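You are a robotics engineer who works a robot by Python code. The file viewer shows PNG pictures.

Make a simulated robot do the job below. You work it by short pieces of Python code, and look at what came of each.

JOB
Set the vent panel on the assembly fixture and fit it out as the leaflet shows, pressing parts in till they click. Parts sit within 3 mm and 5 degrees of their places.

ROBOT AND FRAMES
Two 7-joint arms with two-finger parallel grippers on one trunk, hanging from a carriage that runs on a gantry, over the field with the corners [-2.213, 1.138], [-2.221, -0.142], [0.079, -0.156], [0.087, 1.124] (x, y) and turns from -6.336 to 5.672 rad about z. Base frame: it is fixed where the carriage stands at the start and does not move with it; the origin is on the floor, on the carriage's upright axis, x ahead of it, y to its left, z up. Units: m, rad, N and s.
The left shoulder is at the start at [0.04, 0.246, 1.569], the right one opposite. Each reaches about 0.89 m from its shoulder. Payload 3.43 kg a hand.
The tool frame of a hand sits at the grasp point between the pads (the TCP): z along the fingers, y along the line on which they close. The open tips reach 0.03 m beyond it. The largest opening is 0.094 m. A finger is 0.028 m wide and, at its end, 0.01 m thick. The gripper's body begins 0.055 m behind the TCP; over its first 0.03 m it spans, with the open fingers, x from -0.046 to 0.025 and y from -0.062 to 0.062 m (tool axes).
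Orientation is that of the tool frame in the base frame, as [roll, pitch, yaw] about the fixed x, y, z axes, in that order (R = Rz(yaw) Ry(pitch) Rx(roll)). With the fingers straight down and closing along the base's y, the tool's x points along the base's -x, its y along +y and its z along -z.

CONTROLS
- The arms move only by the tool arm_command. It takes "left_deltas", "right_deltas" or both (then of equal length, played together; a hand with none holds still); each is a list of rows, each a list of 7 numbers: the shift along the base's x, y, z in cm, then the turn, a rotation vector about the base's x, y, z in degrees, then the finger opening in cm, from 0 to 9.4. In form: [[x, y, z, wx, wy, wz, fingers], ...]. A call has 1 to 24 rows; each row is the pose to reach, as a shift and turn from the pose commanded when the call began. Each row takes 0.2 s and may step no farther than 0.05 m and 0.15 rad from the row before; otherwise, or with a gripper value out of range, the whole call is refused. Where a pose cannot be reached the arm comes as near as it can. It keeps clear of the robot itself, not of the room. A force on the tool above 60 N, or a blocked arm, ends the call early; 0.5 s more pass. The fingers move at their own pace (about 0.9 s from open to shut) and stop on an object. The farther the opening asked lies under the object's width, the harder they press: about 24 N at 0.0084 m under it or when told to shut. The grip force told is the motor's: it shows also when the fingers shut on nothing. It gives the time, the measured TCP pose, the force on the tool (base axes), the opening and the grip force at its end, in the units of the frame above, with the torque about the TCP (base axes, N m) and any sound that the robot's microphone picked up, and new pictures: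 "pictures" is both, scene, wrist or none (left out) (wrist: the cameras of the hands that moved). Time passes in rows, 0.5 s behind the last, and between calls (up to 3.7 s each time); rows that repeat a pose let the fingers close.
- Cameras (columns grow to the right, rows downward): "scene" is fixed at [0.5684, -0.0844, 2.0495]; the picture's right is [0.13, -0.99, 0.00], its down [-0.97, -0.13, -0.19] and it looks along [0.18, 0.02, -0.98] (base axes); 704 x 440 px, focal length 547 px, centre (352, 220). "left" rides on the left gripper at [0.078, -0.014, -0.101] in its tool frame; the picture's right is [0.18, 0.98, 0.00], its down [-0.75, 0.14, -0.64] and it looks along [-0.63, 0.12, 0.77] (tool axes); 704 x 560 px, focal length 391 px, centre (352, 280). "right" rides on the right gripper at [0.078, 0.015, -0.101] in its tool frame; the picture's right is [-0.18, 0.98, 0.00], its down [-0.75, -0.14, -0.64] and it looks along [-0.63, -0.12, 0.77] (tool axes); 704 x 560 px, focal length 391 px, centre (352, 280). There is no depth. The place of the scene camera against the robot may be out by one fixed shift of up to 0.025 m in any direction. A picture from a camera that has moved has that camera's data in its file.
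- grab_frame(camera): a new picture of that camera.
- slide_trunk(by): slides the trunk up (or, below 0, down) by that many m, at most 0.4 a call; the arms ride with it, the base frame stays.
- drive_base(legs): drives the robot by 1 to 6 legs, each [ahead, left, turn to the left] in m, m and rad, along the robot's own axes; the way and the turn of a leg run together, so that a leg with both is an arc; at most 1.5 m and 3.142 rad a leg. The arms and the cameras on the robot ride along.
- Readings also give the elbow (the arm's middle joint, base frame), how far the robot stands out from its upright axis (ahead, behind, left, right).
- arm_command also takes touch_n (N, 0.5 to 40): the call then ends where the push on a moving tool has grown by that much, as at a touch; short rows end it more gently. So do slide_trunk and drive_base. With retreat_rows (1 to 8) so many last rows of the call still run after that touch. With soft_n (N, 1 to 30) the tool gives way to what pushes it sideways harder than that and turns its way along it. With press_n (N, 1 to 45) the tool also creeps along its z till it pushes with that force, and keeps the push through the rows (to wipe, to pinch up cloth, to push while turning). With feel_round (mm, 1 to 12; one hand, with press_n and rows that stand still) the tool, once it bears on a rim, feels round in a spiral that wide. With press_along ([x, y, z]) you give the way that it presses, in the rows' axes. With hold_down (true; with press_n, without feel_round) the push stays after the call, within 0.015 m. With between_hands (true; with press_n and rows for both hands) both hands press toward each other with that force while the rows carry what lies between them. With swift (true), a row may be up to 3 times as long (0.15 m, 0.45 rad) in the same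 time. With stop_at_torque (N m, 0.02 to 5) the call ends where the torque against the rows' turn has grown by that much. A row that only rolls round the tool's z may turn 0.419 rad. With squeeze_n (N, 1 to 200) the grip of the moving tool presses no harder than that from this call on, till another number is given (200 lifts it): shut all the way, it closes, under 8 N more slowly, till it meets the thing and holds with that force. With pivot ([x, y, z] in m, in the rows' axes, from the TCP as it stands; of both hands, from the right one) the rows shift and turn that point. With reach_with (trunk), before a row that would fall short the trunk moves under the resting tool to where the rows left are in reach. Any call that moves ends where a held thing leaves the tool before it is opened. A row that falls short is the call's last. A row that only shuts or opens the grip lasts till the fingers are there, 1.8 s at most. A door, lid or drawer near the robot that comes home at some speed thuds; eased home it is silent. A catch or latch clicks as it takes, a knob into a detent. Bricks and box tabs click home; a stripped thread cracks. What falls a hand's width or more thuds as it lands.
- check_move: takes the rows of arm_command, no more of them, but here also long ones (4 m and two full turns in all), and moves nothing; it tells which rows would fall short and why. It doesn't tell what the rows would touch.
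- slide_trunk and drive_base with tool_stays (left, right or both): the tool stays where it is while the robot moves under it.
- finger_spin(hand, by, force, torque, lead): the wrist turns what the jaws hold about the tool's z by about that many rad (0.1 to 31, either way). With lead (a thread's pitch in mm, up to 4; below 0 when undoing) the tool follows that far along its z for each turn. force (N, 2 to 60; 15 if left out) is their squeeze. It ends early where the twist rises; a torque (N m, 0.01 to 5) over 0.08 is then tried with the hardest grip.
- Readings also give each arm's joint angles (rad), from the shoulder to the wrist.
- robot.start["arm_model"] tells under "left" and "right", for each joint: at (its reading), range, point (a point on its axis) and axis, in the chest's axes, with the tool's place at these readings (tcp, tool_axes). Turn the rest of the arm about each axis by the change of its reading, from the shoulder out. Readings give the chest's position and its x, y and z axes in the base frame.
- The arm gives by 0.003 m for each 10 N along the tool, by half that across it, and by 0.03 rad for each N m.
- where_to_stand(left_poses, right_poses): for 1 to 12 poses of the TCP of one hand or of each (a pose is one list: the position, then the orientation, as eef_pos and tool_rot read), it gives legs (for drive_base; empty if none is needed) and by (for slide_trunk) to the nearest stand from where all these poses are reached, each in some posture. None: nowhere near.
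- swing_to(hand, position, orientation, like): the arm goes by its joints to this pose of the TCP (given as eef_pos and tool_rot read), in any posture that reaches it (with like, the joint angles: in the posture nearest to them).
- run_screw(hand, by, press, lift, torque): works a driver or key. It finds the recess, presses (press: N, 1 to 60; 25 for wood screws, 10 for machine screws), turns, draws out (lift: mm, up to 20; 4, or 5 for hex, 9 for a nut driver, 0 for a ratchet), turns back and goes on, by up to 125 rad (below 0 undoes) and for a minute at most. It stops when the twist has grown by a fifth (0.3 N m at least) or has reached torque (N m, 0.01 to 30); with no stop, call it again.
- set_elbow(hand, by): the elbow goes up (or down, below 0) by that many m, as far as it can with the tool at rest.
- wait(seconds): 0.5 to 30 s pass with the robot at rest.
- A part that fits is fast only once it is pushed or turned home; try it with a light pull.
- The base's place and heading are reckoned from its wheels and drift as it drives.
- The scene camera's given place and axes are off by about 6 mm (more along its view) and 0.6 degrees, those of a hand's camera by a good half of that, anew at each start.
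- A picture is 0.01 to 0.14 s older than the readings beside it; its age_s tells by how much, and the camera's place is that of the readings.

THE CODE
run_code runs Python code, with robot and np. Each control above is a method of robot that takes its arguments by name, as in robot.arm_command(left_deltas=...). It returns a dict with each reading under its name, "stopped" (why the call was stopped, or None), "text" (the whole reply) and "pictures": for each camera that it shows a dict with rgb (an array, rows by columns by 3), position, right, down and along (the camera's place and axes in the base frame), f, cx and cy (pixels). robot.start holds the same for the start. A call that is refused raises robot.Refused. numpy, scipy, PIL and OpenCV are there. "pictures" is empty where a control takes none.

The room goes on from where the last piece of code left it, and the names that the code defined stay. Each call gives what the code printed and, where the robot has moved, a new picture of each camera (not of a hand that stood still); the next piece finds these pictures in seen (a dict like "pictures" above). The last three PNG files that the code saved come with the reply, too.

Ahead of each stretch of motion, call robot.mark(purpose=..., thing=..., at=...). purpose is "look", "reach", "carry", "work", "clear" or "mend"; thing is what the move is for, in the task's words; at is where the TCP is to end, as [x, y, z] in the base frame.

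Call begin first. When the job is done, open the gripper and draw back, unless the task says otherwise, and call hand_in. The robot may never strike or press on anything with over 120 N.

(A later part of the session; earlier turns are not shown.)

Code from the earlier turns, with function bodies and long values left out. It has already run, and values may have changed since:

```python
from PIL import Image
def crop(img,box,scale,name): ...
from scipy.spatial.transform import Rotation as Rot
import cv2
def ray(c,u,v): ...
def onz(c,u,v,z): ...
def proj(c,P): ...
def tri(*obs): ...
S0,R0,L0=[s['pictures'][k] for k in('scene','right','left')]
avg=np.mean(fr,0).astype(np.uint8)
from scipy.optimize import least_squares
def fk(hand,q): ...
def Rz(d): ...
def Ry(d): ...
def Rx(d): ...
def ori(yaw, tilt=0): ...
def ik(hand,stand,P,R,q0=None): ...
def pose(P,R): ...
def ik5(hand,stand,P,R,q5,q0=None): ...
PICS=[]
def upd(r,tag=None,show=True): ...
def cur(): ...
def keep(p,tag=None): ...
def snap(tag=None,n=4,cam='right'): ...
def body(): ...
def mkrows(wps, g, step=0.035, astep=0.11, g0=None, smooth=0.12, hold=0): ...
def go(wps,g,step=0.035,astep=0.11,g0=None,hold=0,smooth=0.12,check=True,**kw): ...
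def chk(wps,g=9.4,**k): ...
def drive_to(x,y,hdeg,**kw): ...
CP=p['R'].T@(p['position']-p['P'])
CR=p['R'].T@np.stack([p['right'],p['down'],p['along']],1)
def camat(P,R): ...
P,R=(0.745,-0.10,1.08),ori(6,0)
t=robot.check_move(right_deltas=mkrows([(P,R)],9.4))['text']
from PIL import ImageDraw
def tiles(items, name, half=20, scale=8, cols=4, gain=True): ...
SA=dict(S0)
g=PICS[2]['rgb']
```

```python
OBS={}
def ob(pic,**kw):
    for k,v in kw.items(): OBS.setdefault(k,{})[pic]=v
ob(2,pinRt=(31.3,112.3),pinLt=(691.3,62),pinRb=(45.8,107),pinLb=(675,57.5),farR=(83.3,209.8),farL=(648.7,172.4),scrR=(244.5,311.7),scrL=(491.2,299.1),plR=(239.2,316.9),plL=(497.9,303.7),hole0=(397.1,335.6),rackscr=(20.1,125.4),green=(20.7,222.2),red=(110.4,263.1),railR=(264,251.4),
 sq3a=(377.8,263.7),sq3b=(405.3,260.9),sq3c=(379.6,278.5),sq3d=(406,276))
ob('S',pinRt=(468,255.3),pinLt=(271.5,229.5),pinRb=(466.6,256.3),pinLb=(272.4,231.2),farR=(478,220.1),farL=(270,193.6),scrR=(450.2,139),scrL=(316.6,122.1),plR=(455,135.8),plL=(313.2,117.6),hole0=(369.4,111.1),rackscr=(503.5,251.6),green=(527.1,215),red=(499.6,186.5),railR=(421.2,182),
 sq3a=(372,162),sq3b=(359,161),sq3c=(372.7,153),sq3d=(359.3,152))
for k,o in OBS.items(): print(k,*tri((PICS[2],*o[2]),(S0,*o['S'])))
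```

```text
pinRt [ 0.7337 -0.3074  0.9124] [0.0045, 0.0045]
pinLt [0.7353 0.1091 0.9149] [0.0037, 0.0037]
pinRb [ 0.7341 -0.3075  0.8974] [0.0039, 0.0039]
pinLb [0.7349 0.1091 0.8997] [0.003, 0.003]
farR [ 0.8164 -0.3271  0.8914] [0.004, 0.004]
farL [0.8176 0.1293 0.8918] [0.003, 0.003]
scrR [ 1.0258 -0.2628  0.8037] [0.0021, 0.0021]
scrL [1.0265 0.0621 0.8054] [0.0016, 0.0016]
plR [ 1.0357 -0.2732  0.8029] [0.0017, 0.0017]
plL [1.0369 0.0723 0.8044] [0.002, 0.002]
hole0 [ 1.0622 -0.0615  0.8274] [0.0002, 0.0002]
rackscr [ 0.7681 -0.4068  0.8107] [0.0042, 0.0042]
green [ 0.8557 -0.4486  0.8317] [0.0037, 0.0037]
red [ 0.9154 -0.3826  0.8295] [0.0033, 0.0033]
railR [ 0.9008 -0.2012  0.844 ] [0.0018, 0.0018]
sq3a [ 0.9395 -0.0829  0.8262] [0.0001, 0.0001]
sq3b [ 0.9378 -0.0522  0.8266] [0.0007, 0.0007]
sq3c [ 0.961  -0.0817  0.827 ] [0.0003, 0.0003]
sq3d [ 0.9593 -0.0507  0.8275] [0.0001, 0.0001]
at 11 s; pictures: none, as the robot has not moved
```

```python
P,R=(0.885,-0.11,1.11),ori(3,0)
robot.mark(purpose='reach',thing='vent panel',at=[0.885,-0.11,0.835])
go([(P,R)],5.2)
p=snap('abovepanel',4)
upd(robot.slide_trunk(by=-0.17)); body()
p=snap('abovepanel2',4)
crop(PICS[-2]['rgb'],(0,0,704,400),2,'a.png')
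crop(p['rgb'],(0,0,704,400),2,'b.png')
```

```text
t 12.3 P [ 0.8879 -0.1094  1.1108] zaxis [-0.001 -0.004 -1.   ] yaw 3.0 F [0.0, -0.7, 0.5] T [0.02, 0.01, 0.02] w 0.0525 g 0.1 stop: None
   | right joints allow a turn about the tool's z of: [5.76, -5.061]
pic 3 abovepanel
t 15.0 P [ 0.8863 -0.1099  0.9406] zaxis [-0.001 -0.004 -1.   ] yaw 3.0 F [0.6, -0.1, 0.0] T [0.0, 0.01, 0.01] w 0.0525 g 0.1 stop: None
q [0.194, 0.553, 1.196, 1.063, 0.08, -1.649, -0.232] elbow [0.5273, -0.0695, 1.1338] base [0.0759, 0.0169, 1.154] chest [0.0743, 0.0186, 1.3996]
pic 4 abovepanel2
at 15 s; pictures: scene, right, left, a.png, b.png
```

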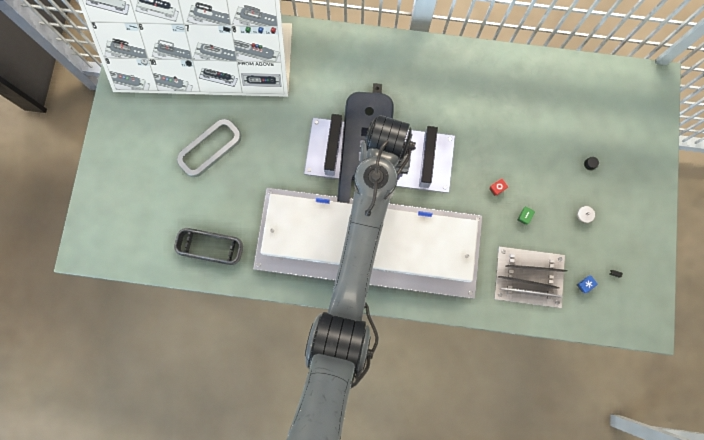

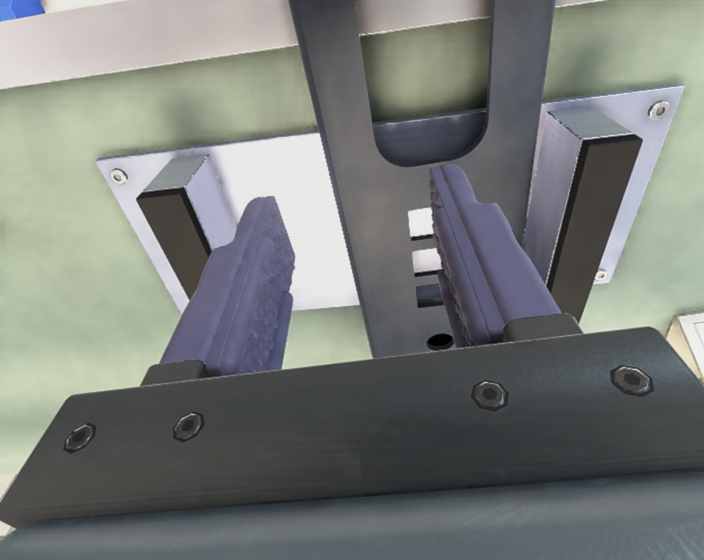

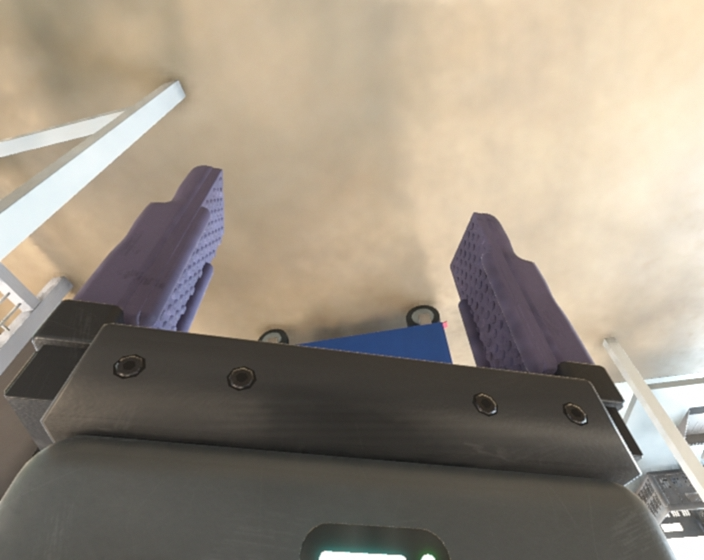

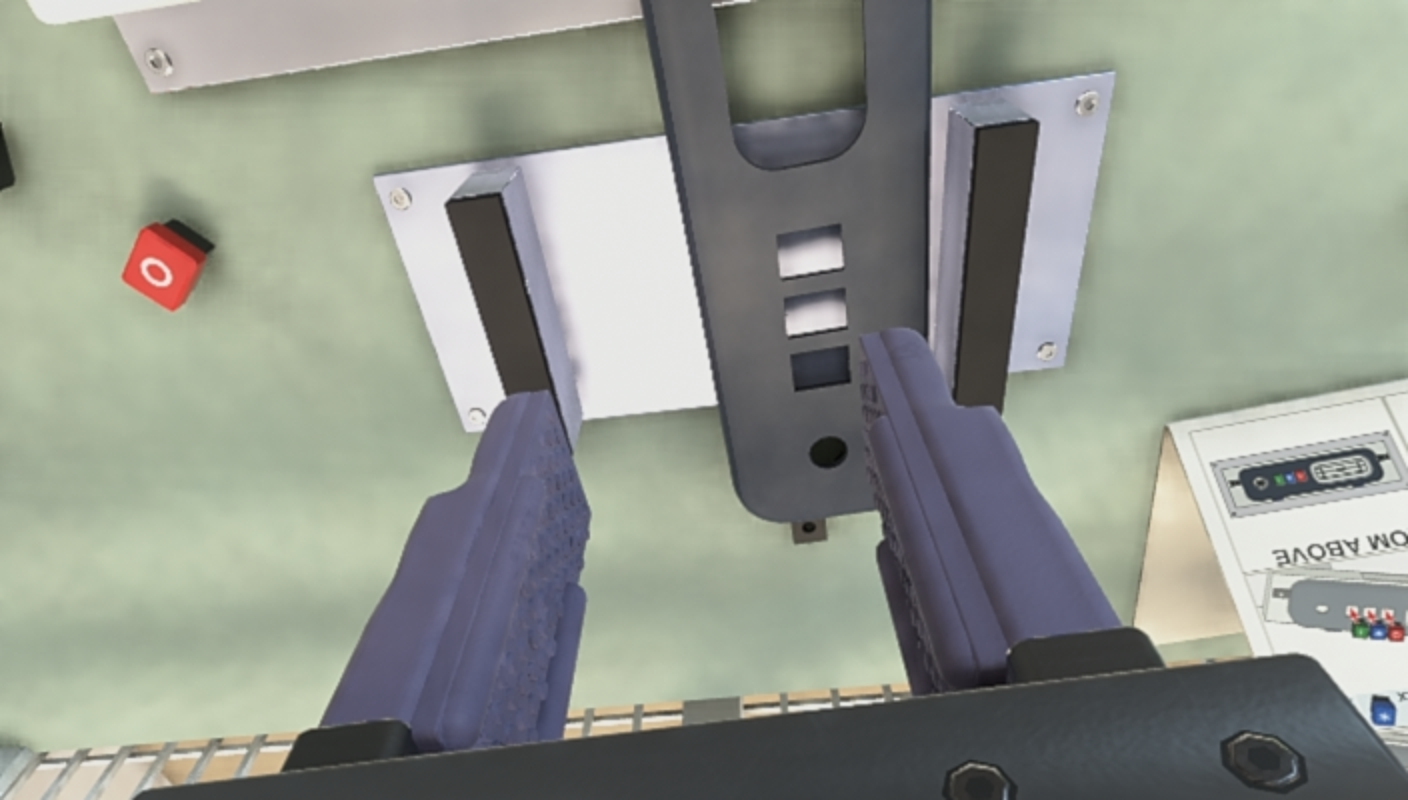

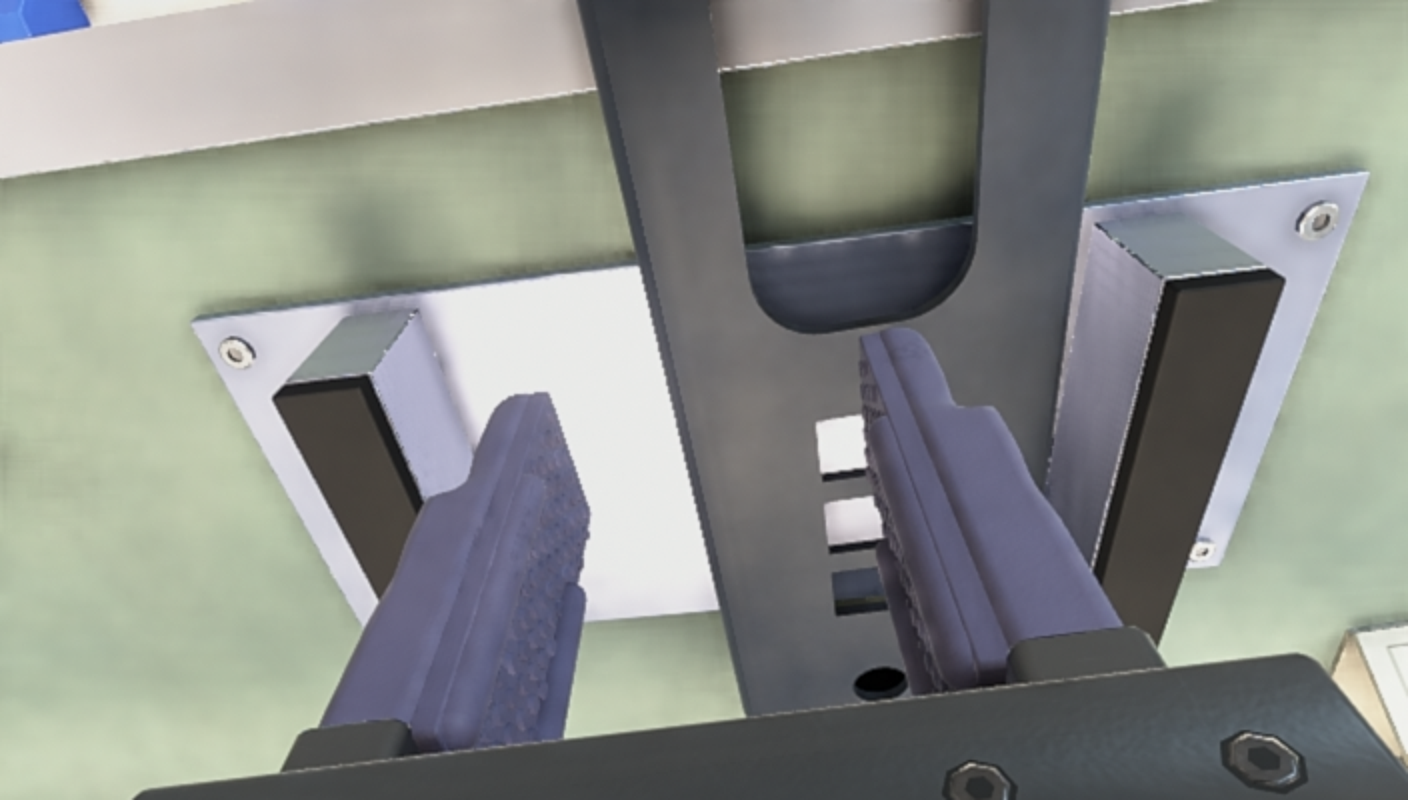

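```python
g3=PICS[3]['rgb'];g4=PICS[4]['rgb']
tiles([(g3,187,89,'nR'),(g3,557,36,'nL'),(g3,233,216,'plR'),(g3,532,183,'plL'),(g3,200,99,'snR'),(g3,543,51,'snL'),(g3,414,226,'hole'),(g3,404,264,'tab'),(g3,78,136,'red'),(g3,388,117,'sq3a'),(g3,421,112,'sq3b'),(g3,391,141,'sq3c'),(g3,422,136,'sq3d'),(g3,396,178,'sq1a'),(g3,424,173,'sq1b'),(g3,397,196,'sq1c'),(g3,425,192,'sq1d'),(g3,250,96,'railR'),(g3,76,46,'bfR'),(g3,79,31,'bsR')],'a.png',half=10,scale=14,cols=5)
tiles([(g4,96,161,'nR'),(g4,684,86,'nL'),(g4,609,283,'plL'),(g4,118,176,'snR'),(g4,659,110,'snL'),(g4,440,342,'hole'),(g4,408,211,'sq3a'),(g4,411,241,'sq3c'),(g4,416,287,'sq1a'),(g4,418,308,'sq1c'),(g4,184,188,'railR'),(g4,274,196,'f1'),(g4,295,257,'f2'),(g4,430,168,'f3'),(g,218,206,'F1'),(g,244,263,'F2'),(g,493,158,'F3'),(g,490,227,'F4')],'b.png',half=10,scale=14,cols=5)
```

```text
at 15 s; pictures: a.png, b.png
```

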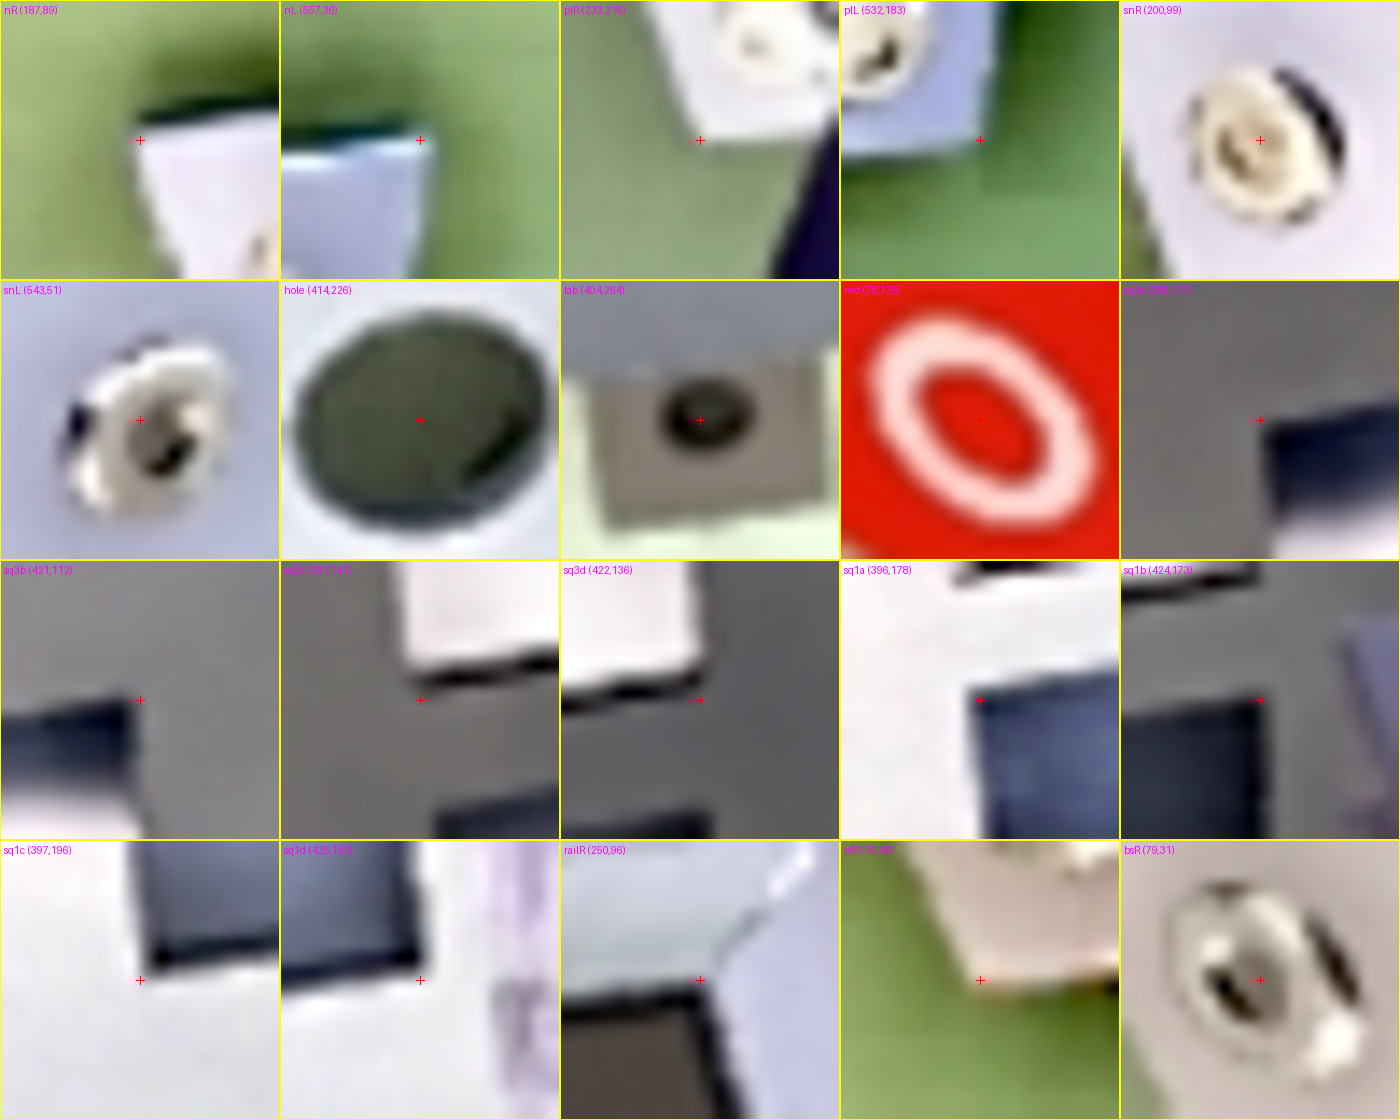

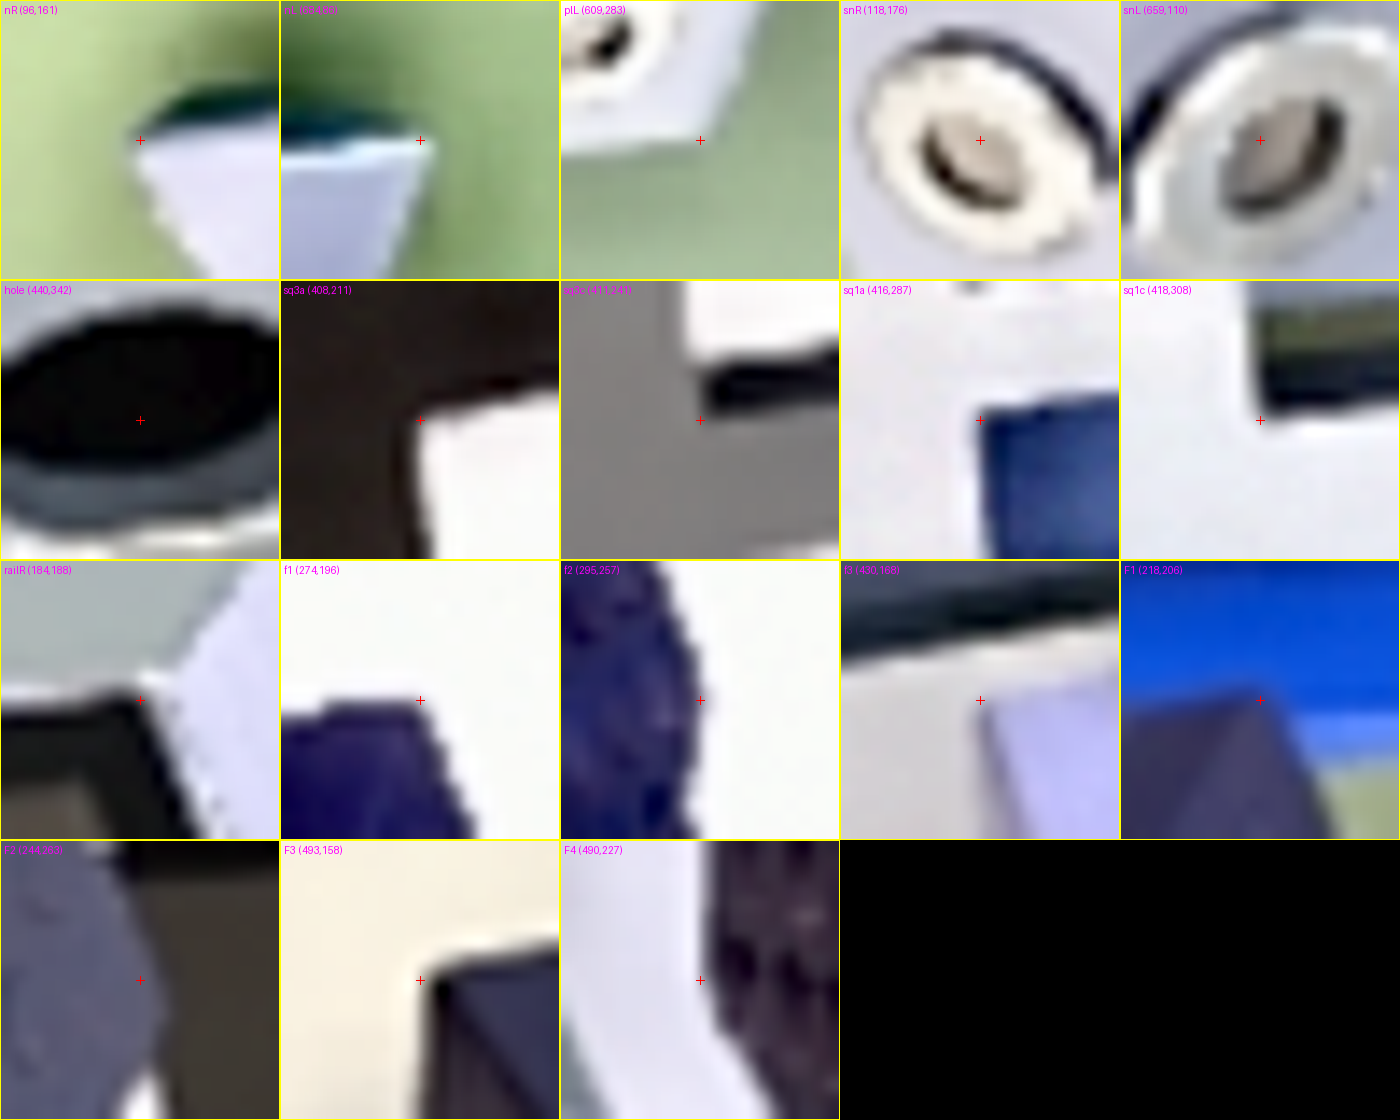

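```python
ob(3,nR=(186.6,88.3),nL=(557.8,35.8),plR=(232.8,216.3),plL=(532,183.6),snR=(199.6,99.7),snL=(544.4,52.3),hole0=(414.1,226.1),tab0=(404.5,263.6),red=(78.2,136),sq3a=(387.8,117.2),sq3b=(420.6,111.6),sq3c=(390.1,140.8),sq3d=(422.3,135.4),sq1a=(395.1,177.3),sq1b=(424.3,172.3),sq1c=(397.3,196),sq1d=(425.5,191.3),railR=(250.6,95.8),bfR=(75.6,46.9),bsR=(78.2,31.3))
ob(4,nR=(95.4,161),nL=(685.2,85.8),plL=(609,282.9),snR=(117.5,177.2),snL=(660.6,111.2),hole0=(440.3,342),sq3a=(407.7,210.8),sq3c=(410.8,241.2),sq1a=(415.7,286.5),sq1c=(417.8,308.2),railR=(184,187))
ob('S',tab0=(377.5,88.3),nR=(449.2,192.1),nL=(304.5,173.8),bfR=(482,215.8))
for k in('sq3a','sq3b','sq3c','sq3d'): OBS[k].pop('S')
FING=[(.0525,1,-1,274.3,195.7),(.0525,-1,-1,295.5,256.5),(.0525,1,1,429.7,168),(.0941,1,-1,218.7,204.6),(.0941,-1,-1,246.3,264),(.0941,1,1,493.3,156.7),(.0941,-1,1,490.2,228.5)]
for p in PICS: p.setdefault('stand',0)
STAND=0
CAL=dict(he=np.zeros(6),sc=np.zeros(6),st={0:np.zeros(3)},pts={},pose={})
def cam_from(P,R,he):
    A=R@Rot.from_rotvec(he[3:]).as_matrix()@CR
    return dict(position=np.array(P)+R@(CP+he[:3]),right=A[:,0],down=A[:,1],along=A[:,2],f=390.9,cx=352,cy=280)
def scam(sc):
    Q=Rot.from_rotvec(sc[3:]).as_matrix()
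    return dict(position=S0['position']+sc[:3],right=Q@S0['right'],down=Q@S0['down'],along=Q@S0['along'],f=547.1,cx=352,cy=220)
C0=np.array([.08,0,0])
def toW(P,R,st): Q=Rz(np.degrees(st[2])); return Q@(P-C0)+C0+[st[0],st[1],0],Q@R
def cam(i):
    if i=='S': return scam(CAL['sc'])
    p=PICS[i]; return cam_from(*toW(p['P'],p['R'],CAL['st'].get(p.get('stand',STAND),np.zeros(3))),CAL['he'])
ZPRI={}
def BA(verbose=True,names=None):
    for p in PICS: p.setdefault('stand',STAND)
    N=[k for k,o in OBS.items() if len(o)>=2]
    ids=sorted({i for k in N for i in OBS[k] if i!='S'})
    sts=sorted({PICS[i]['stand'] for i in ids}-{0})
    X0=[CAL['pts'][k] if k in CAL['pts'] else tri(*[(cam(i),*uv) for i,uv in OBS[k].items()])[0] for k in N]
    x0=np.r_[CAL['he'],CAL['sc'],np.zeros(3),np.zeros(3*len(sts)),np.zeros(6*len(ids)),np.ravel(X0)]
    by={i:([j for j,k in enumerate(N) if i in OBS[k]],np.array([OBS[k][i] for k in N if i in OBS[k]])) for i in ids+['S']}
    def un(x):
        a=15+3*len(sts);b=a+6*len(ids)
        return x[:6],x[6:12],x[12:15],x[15:a].reshape(-1,3),x[a:b].reshape(-1,6),x[b:].reshape(-1,3)
    def f(x,det=False):
        he,sc,fg,st,po,X=un(x);sd={0:np.zeros(3),**dict(zip(sts,st))};r=[];D={}
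        for n,i in enumerate(ids+['S']):
            if i=='S': c=scam(sc)
            else:
                P,R=toW(PICS[i]['P'],PICS[i]['R'],sd[PICS[i]['stand']]);c=cam_from(P+po[n,:3],Rot.from_rotvec(po[n,3:]).as_matrix()@R,he)
            e=proj(c,X[by[i][0]])-by[i][1];r.append(e.ravel()/0.35);D[i]=e
        c=cam_from(np.zeros(3),np.eye(3),he);F=np.array(FING)
        e=proj(c,np.stack([F[:,1]*(.014+fg[0]),F[:,2]*(F[:,0]/2+fg[1]),0*F[:,0]+.03+fg[2]],1))-F[:,3:];D['F']=e
        r+=[e.ravel()/.8,fg/.001,he[:3]/.003,he[3:]/.005,sc[:3]/.015,sc[3:]/.01,(st/[.005,.005,.01]).ravel(),(po/([.0003]*3+[.001]*3)).ravel()]
        r.append([(X[N.index(k),2]-z)/.0004 for k,z in ZPRI.items() if k in N])
        return D if det else np.concatenate(r)
    res=least_squares(f,x0,loss='soft_l1',f_scale=2,x_scale=0.001)
    he,sc,fg,st,po,X=un(res.x)
    CAL.update(he=he,sc=sc,pts=dict(zip(N,X)),pose=dict(zip(ids,po)));CAL['st'].update(dict(zip(sts,st)))
    D=f(res.x,True)
    print('he',he,'sc',sc,'fg',fg,'st',st,'cost',round(res.cost,1))
    print({i:round(float(np.sqrt((e**2).mean())),2) for i,e in D.items()})
    for i in ids+['S']:
        for j,e in zip(by[i][0],D[i]):
            if np.abs(e).max()>1: print('  big',i,N[j],e)
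    if verbose:
        for k in (names or N): print(k,CAL['pts'][k])
BA(); print(CAL['pose'])
```

```text
he [-0.0052 -0.0025  0.0039  0.0012  0.0081 -0.001 ] sc [ 0.0001 -0.0054 -0.0034  0.003   0.0046 -0.0008] fg [-0.0001  0.0012 -0.0004] st [] cost 18.2
{2: 0.14, 3: 0.11, 4: 0.11, 'S': 0.18, 'F': 0.46}
pinRt [ 0.7318 -0.3082  0.9117]
pinLt [0.7338 0.1065 0.9109]
pinRb [ 0.7326 -0.3082  0.8969]
pinLb [0.7341 0.1065 0.8954]
farR [ 0.8129 -0.3263  0.8932]
farL [0.8151 0.1253 0.8902]
scrR [ 1.0172 -0.2619  0.8082]
scrL [1.0195 0.0579 0.8068]
plR [ 1.0274 -0.2723  0.8069]
plL [1.0308 0.0686 0.8045]
hole0 [ 1.0528 -0.0644  0.831 ]
rackscr [ 0.7655 -0.4066  0.8113]
green [ 0.8524 -0.4473  0.8325]
red [ 0.9104 -0.3809  0.8317]
railR [ 0.8922 -0.2003  0.8525]
sq3a [ 0.9299 -0.0855  0.836 ]
sq3b [ 0.9293 -0.0554  0.8345]
sq3c [ 0.9524 -0.0844  0.8344]
sq3d [ 0.9515 -0.0541  0.8334]
nR [ 0.888  -0.2713  0.8072]
nL [0.8893 0.0682 0.8069]
snR [ 0.8989 -0.262   0.809 ]
snL [0.9001 0.0575 0.8103]
tab0 [ 1.1237 -0.076   0.8051]
sq1a [ 0.9902 -0.0823  0.8342]
sq1c [ 1.0121 -0.0812  0.833 ]
bfR [ 0.8418 -0.3505  0.8159]
{2: array([-0.    ,  0.0001,  0.    ,  0.0004, -0.0004, -0.0004]), 3: array([-0.0002,  0.    , -0.    , -0.    ,  0.0008, -0.    ]), 4: array([ 0.0002, -0.0001, -0.    , -0.0003, -0.    ,  0.0006])}
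at 15 s; pictures: none, as the robot has not moved
```

```python
def ortho(i,c0,half,res=0.0002,Rf=None,img=None,camera=None):
    # view of plane through c0 (frame Rf): picture up = +x, right = -y
    c=camera or cam(i); img=img if img is not None else (avg if i=='S' else PICS[i]['rgb'])
    hx,hy=(half,half) if np.isscalar(half) else half
    nx,ny=int(round(2*hx/res)),int(round(2*hy/res))
    xs=hx-(np.arange(nx)+.5)*res; ys=hy-(np.arange(ny)+.5)*res
    X,Y=np.meshgrid(xs,ys,indexing='ij');L=np.stack([X,Y,0*X],-1).reshape(-1,3)
    W=(L if Rf is None else L@Rf.T)+c0
    uv=proj(c,W).reshape(nx,ny,2)-.5
    return cv2.remap(img,uv[...,0].astype(np.float32),uv[...,1].astype(np.float32),cv2.INTER_CUBIC)
def showo(items,name,grid=0.01,gamma=0.7,cols=None):
    ims=[]
    for it in items:
        i,c0,half,res=it[:4];Rf=it[4] if len(it)>4 else None
        a=ortho(i,np.array(c0),half,res,Rf); a=((a/255.)**gamma*255).astype(np.uint8)
        hx,hy=(half,half) if np.isscalar(half) else half
        im=Image.fromarray(a);d=ImageDraw.Draw(im)
        o=np.array(c0) if Rf is None else np.zeros(3)
        gx=np.arange(np.ceil((o[0]-hx)/grid),(o[0]+hx)/grid)*grid;gy=np.arange(np.ceil((o[1]-hy)/grid),(o[1]+hy)/grid)*grid
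        for x in gx:
            v=(o[0]+hx-x)/res;d.text((1,v-5),'%d'%round(x*1000),fill=(255,255,0))
            for y in gy:
                u=(o[1]+hy-y)/res;d.line([u-2,v,u+2,v],fill=(255,0,0));d.line([u,v-2,u,v+2],fill=(255,0,0))
        for y in gy: d.text(((o[1]+hy-y)/res-10,1),'%d'%round(y*1000),fill=(255,255,0))
        d.text((30,im.height-14),'pic %s z %.4f'%(i,c0[2]),fill=(255,0,255))
        ims.append(im)
    cols=cols or len(ims);w=max(m.width for m in ims);h=max(m.height for m in ims)
    out=Image.new('RGB',(w*cols,h*((len(ims)+cols-1)//cols)))
    for k,m in enumerate(ims): out.paste(m,((k%cols)*w,(k//cols)*h))
    out.save(name)
showo([(4,(.88,-.07,.837),.07,.0002),(3,(.88,-.07,.837),.07,.0002)],'a.png')
```

```text
at 15 s; pictures: a.png
```

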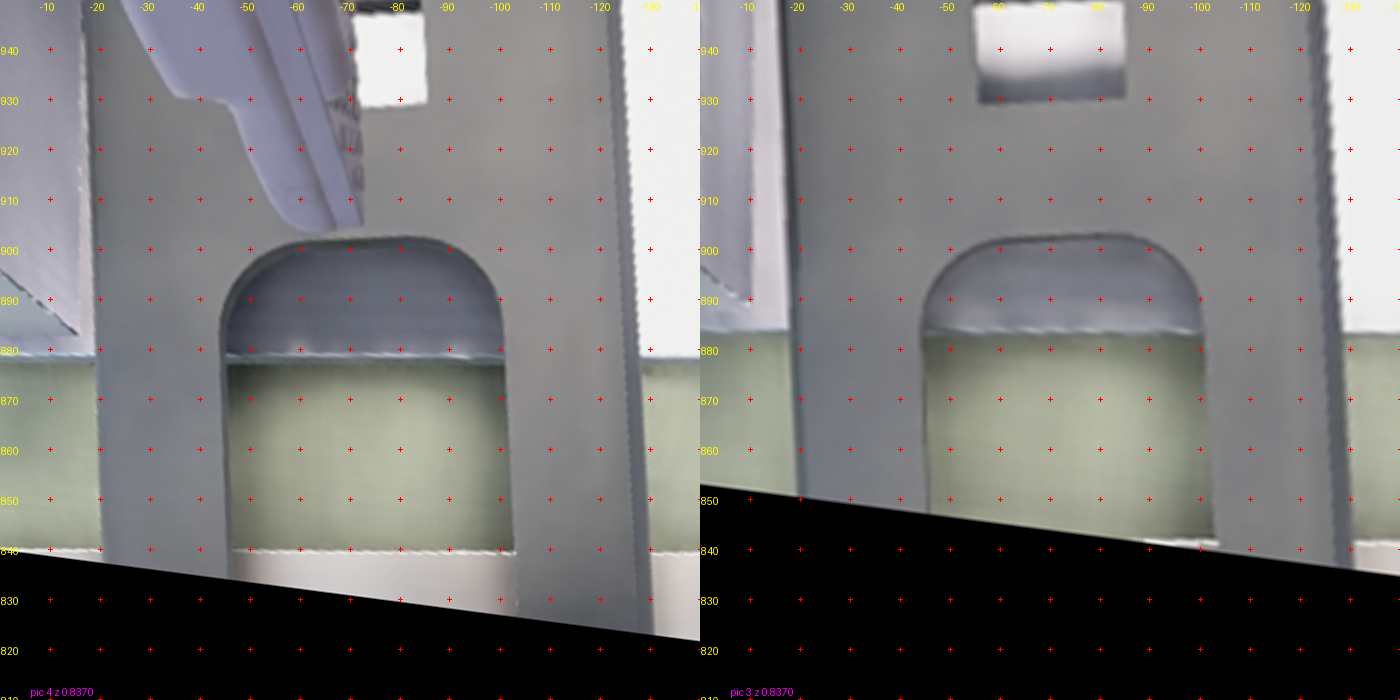

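```python
robot.mark(purpose='reach',thing='vent panel',at=[0.870,-0.115,0.845])
go([((0.870,-0.115,0.941),ori(2.8,-1.9))],5.2)
P,R=cur()
upd(robot.slide_trunk(by=float(0.845-P[2]),touch_n=10)); body()
p=snap('atpanel',4)
```

```text
t 15.6 P [ 0.8699 -0.1143  0.9396] zaxis [-0.032  0.002 -0.999] yaw 2.6 F [-0.5, -0.3, -0.2] T [0.03, -0.02, -0.02] w 0.0525 g 0.0 stop: None
   | right joints allow a turn about the tool's z of: [4.712, -4.363]
t 21.9 P [ 0.8701 -0.1137  0.8449] zaxis [-0.034  0.002 -0.999] yaw 2.6 F [0.6, 0.1, 0.0] T [0.0, 0.01, -0.03] w 0.0525 g 0.1 stop: None
q [0.169, 0.524, 1.197, 1.117, 0.15, -1.7, -0.288] elbow [0.5165, -0.0677, 1.0326] base [0.0759, 0.0169, 1.154] chest [0.0734, 0.0179, 1.3051]
pic 5 atpanel
at 22 s; pictures: scene, right, left
```

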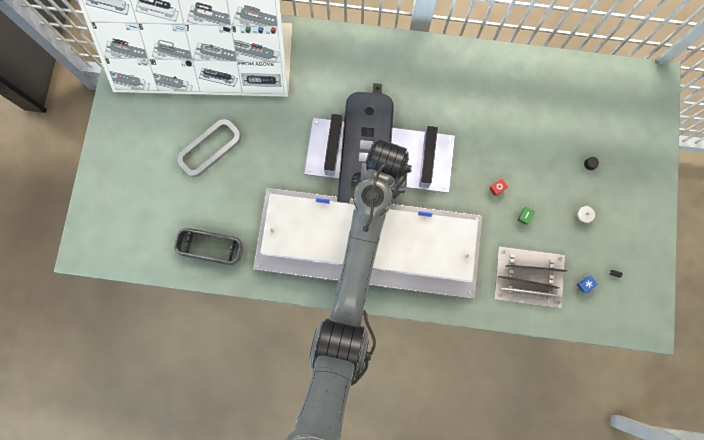

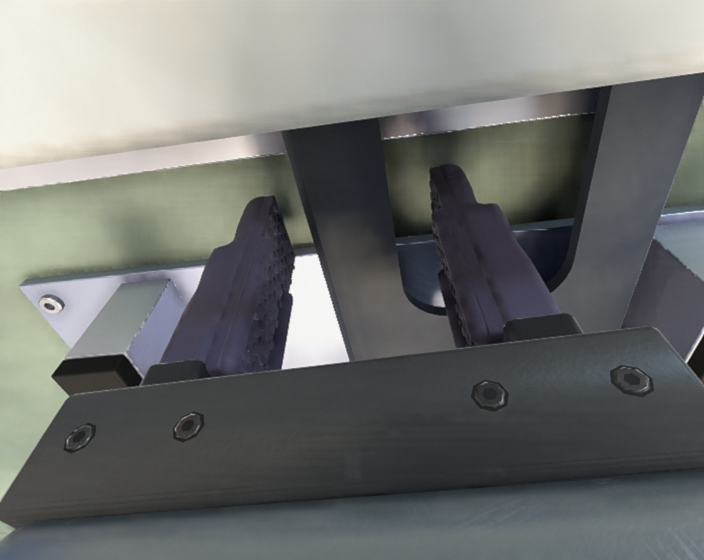

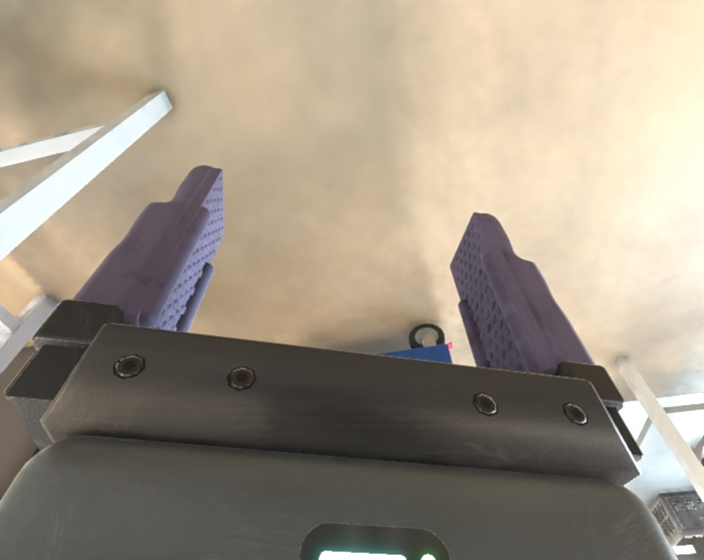

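```python
def grip(g,d=(0,0,0),n=1,**kw): return upd(robot.arm_command(right_deltas=[[d[0]*100,d[1]*100,d[2]*100,0,0,0,g]]*n,**kw))
grip(0)
p=snap('gripped',4)
showo([(5,(.87,-.08,.838),.07,.0002),(6,(.87,-.08,.838),.07,.0002)],'a.png',gamma=.55)
```

```text
t 22.9 P [ 0.87   -0.1136  0.845 ] zaxis [-0.034 -0.004 -0.999] yaw 2.4 F [-0.3, 0.4, 0.0] T [-0.06, 0.04, -0.05] w 0.0285 g 23.8 stop: None
   | right_mean force: [-0.09, 0.14, -0.13]
   | right joints allow a turn about the tool's z of: [4.712, -4.363]
pic 6 gripped
at 23 s; pictures: scene, right, a.png
```

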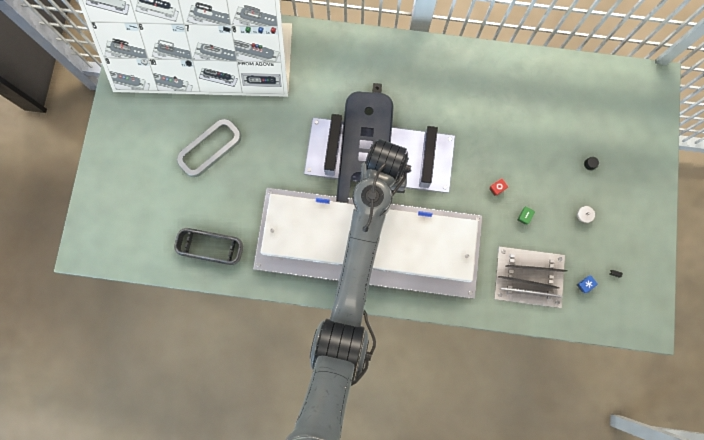

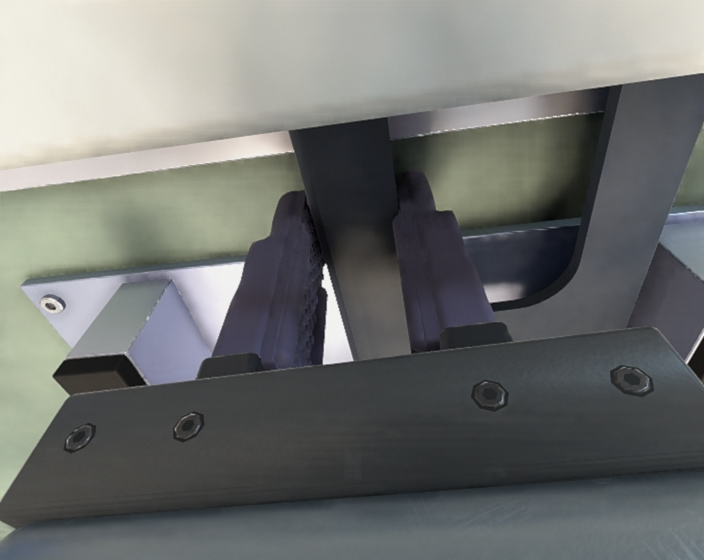

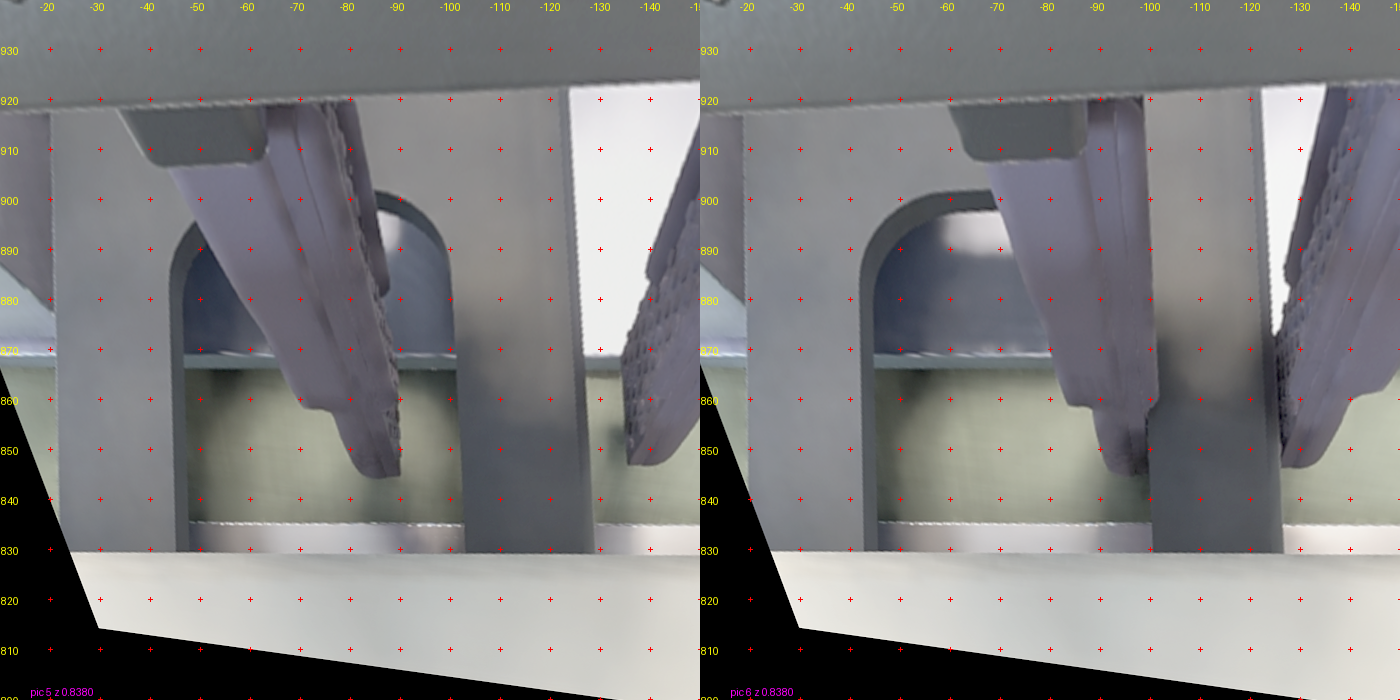

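```python
Pg,Rg=cur()
Et=np.array([0.172,0,0.036])  # tab end in tool frame (x points to the vent end)
def fromE(xe,ze,t):
    R=ori(2.5,t); E=np.array([xe,-0.1211+(xe-.697)*np.tan(np.radians(2.5)),ze]); return E-R@Et,R
print(Pg+Rg@Et)
W=[fromE(.699,.821,0.5),fromE(.76,.822,4),fromE(.80,.822,9),fromE(.834,.826,13)]
print([w[0] for w in W]); chk(W,0)
robot.mark(purpose='carry',thing='vent panel',at=[0.705,-0.05,0.93])
go([W[0],fromE(.715,.8215,1.5)],0,step=.008,astep=.02,touch_n=10)
p=snap('lifted',4)
```

```text
[ 0.697  -0.1211  0.8149]
[array([ 0.8705, -0.1135,  0.8585]), array([ 0.9289, -0.111 ,  0.8699]), array([ 0.9641, -0.1094,  0.8845]), array([ 0.9933, -0.1082,  0.8998])]
7 rows: every row is in reach
t 24.7 P [ 0.8842 -0.1122  0.8624] zaxis [ 0.023  0.    -1.   ] yaw 2.5 F [0.8, 0.1, -2.3] T [-0.1, 0.14, -0.02] w 0.0279 g 24.0 stop: None
   | right joints allow a turn about the tool's z of: [6.109, -5.236]
pic 7 lifted
at 25 s; pictures: scene, right
```

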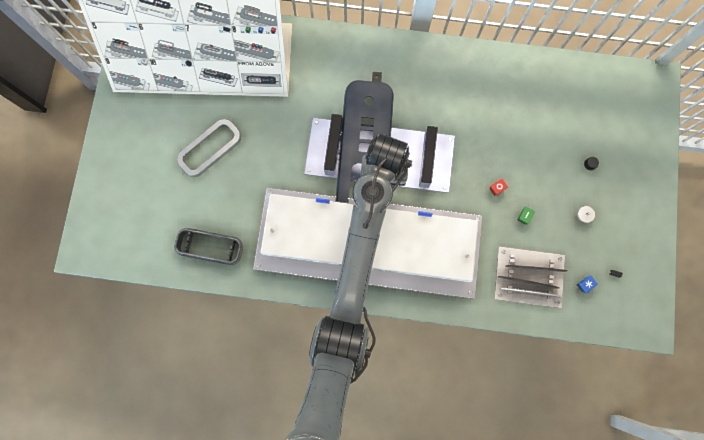

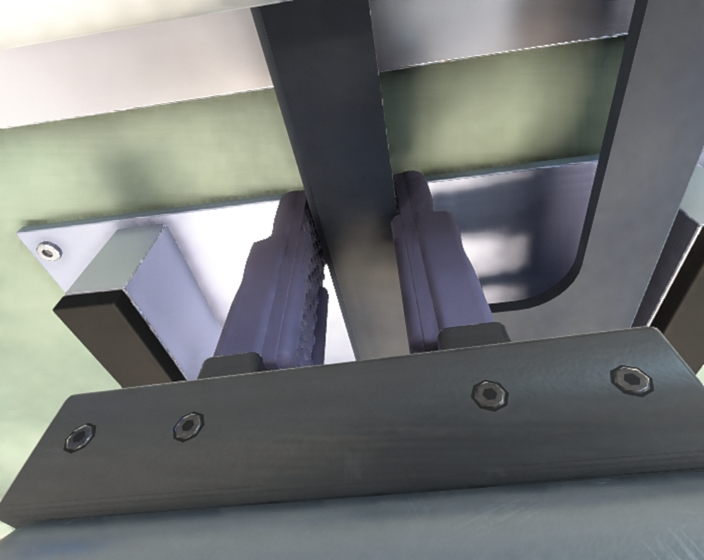

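```python
go(W[1:],0,step=.008,astep=.02,touch_n=8); body()
p=snap('pulled',4)
sc=snap(cam='scene'); crop(sc['rgb'],(290,0,470,230),5,'a.png')
```

```text
t 30.4 P [ 0.996  -0.1087  0.8984] zaxis [ 0.226  0.009 -0.974] yaw 2.9 F [0.6, 0.6, -2.2] T [-0.11, 0.06, 0.03] w 0.028 g 23.8 stop: None
   | right joints allow a turn about the tool's z of: [4.189, -3.84]
q [0.387, 0.803, 1.127, 0.712, 0.096, -1.356, -0.265] elbow [0.5927, -0.0658, 1.1119] base [0.0759, 0.0169, 1.154] chest [0.0734, 0.0179, 1.3051]
pic 8 pulled
at 30 s; pictures: scene, right, a.png
```

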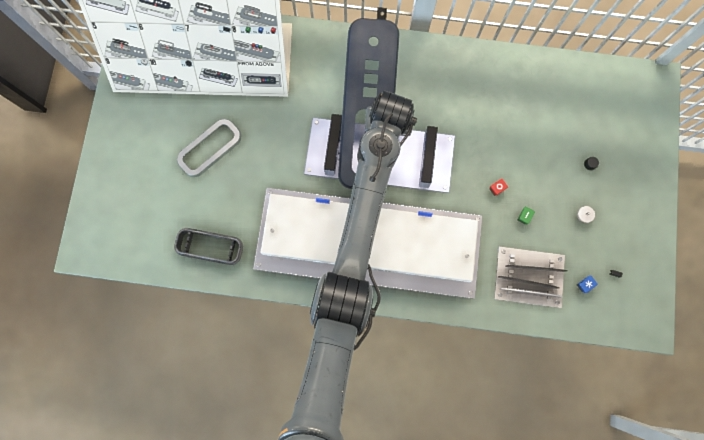

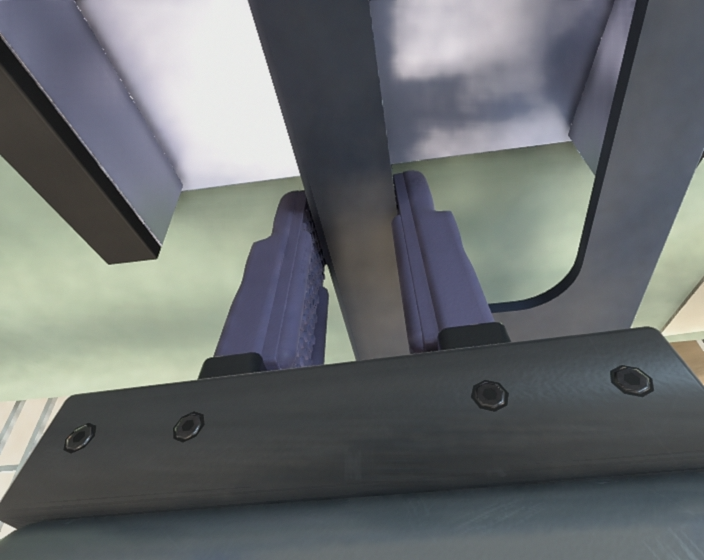

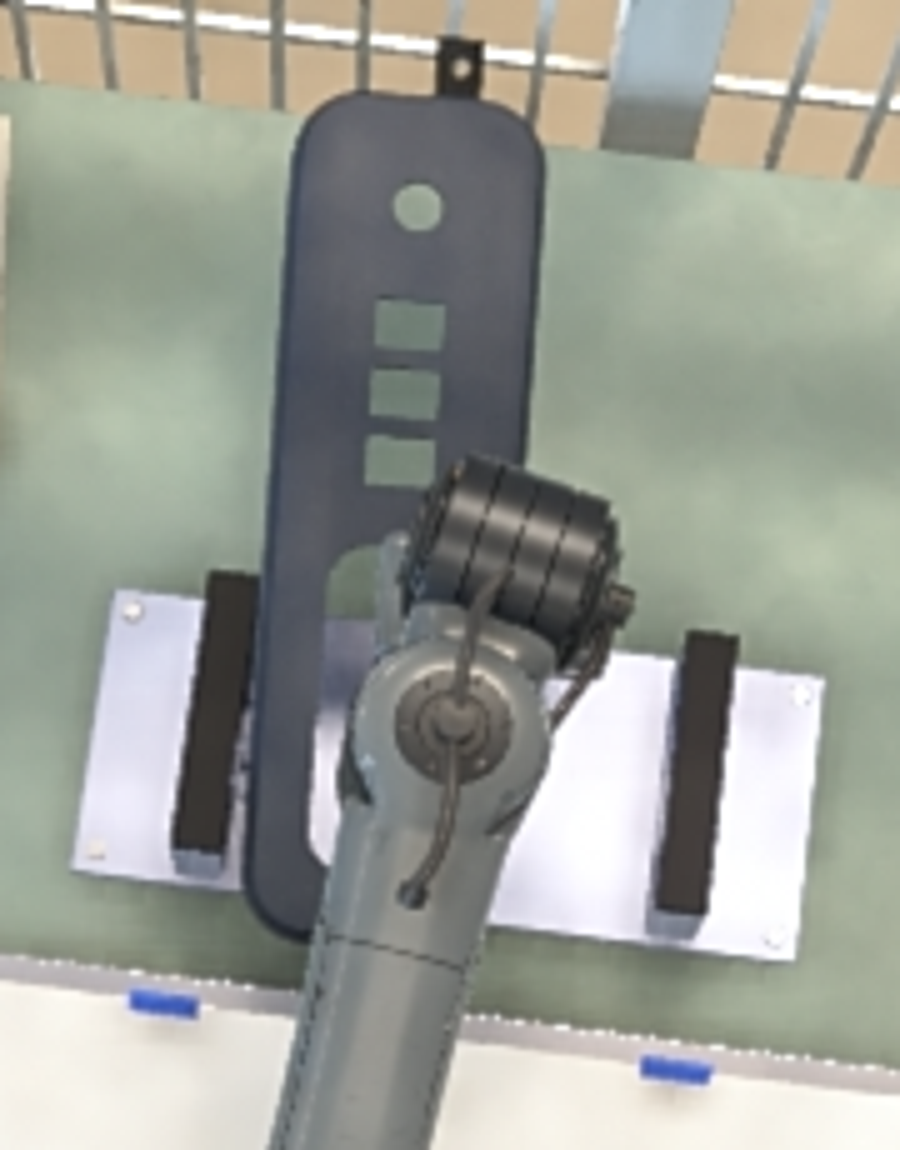

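```python
robot.mark(purpose='carry',thing='vent panel',at=[0.7056,-0.0524,0.927])
upd(robot.slide_trunk(by=0.13))
W=[((0.86,-0.075,1.01),ori(-45,4)),((0.7056,-0.0524,0.975),ori(-90.25,0))]
rows=mkrows(W,0,step=.03,astep=.09);t=robot.check_move(right_deltas=rows)['text'];print(len(rows),t)
if 'every row' in t:
    upd(robot.arm_command(right_deltas=rows));body()
    p=snap('hover',4)
    sc=snap(cam='scene'); crop(sc['rgb'],(240,170,500,310),5,'a.png')
```

```text
t 32.5 P [ 0.9956 -0.1101  1.0286] zaxis [ 0.224  0.009 -0.975] yaw 2.9 F [0.5, 0.6, -2.8] T [-0.12, 0.13, 0.02] w 0.028 g 23.9 stop: None
24 every row is in reach
t 37.8 P [ 0.7055 -0.0522  0.9755] zaxis [ 0.001 -0.003 -1.   ] yaw -90.5 F [0.3, -0.8, -2.6] T [0.13, 0.1, 0.03] w 0.0279 g 23.2 stop: None
   | right joints allow a turn about the tool's z of: [2.094, -0.873]
q [-0.225, 0.244, 0.771, 1.763, 1.052, -1.951, 0.97] elbow [0.3899, -0.1337, 1.1134] base [0.0759, 0.0169, 1.154] chest [0.0748, 0.0183, 1.434]
pic 9 hover
at 38 s; pictures: scene, right, left, a.png
```

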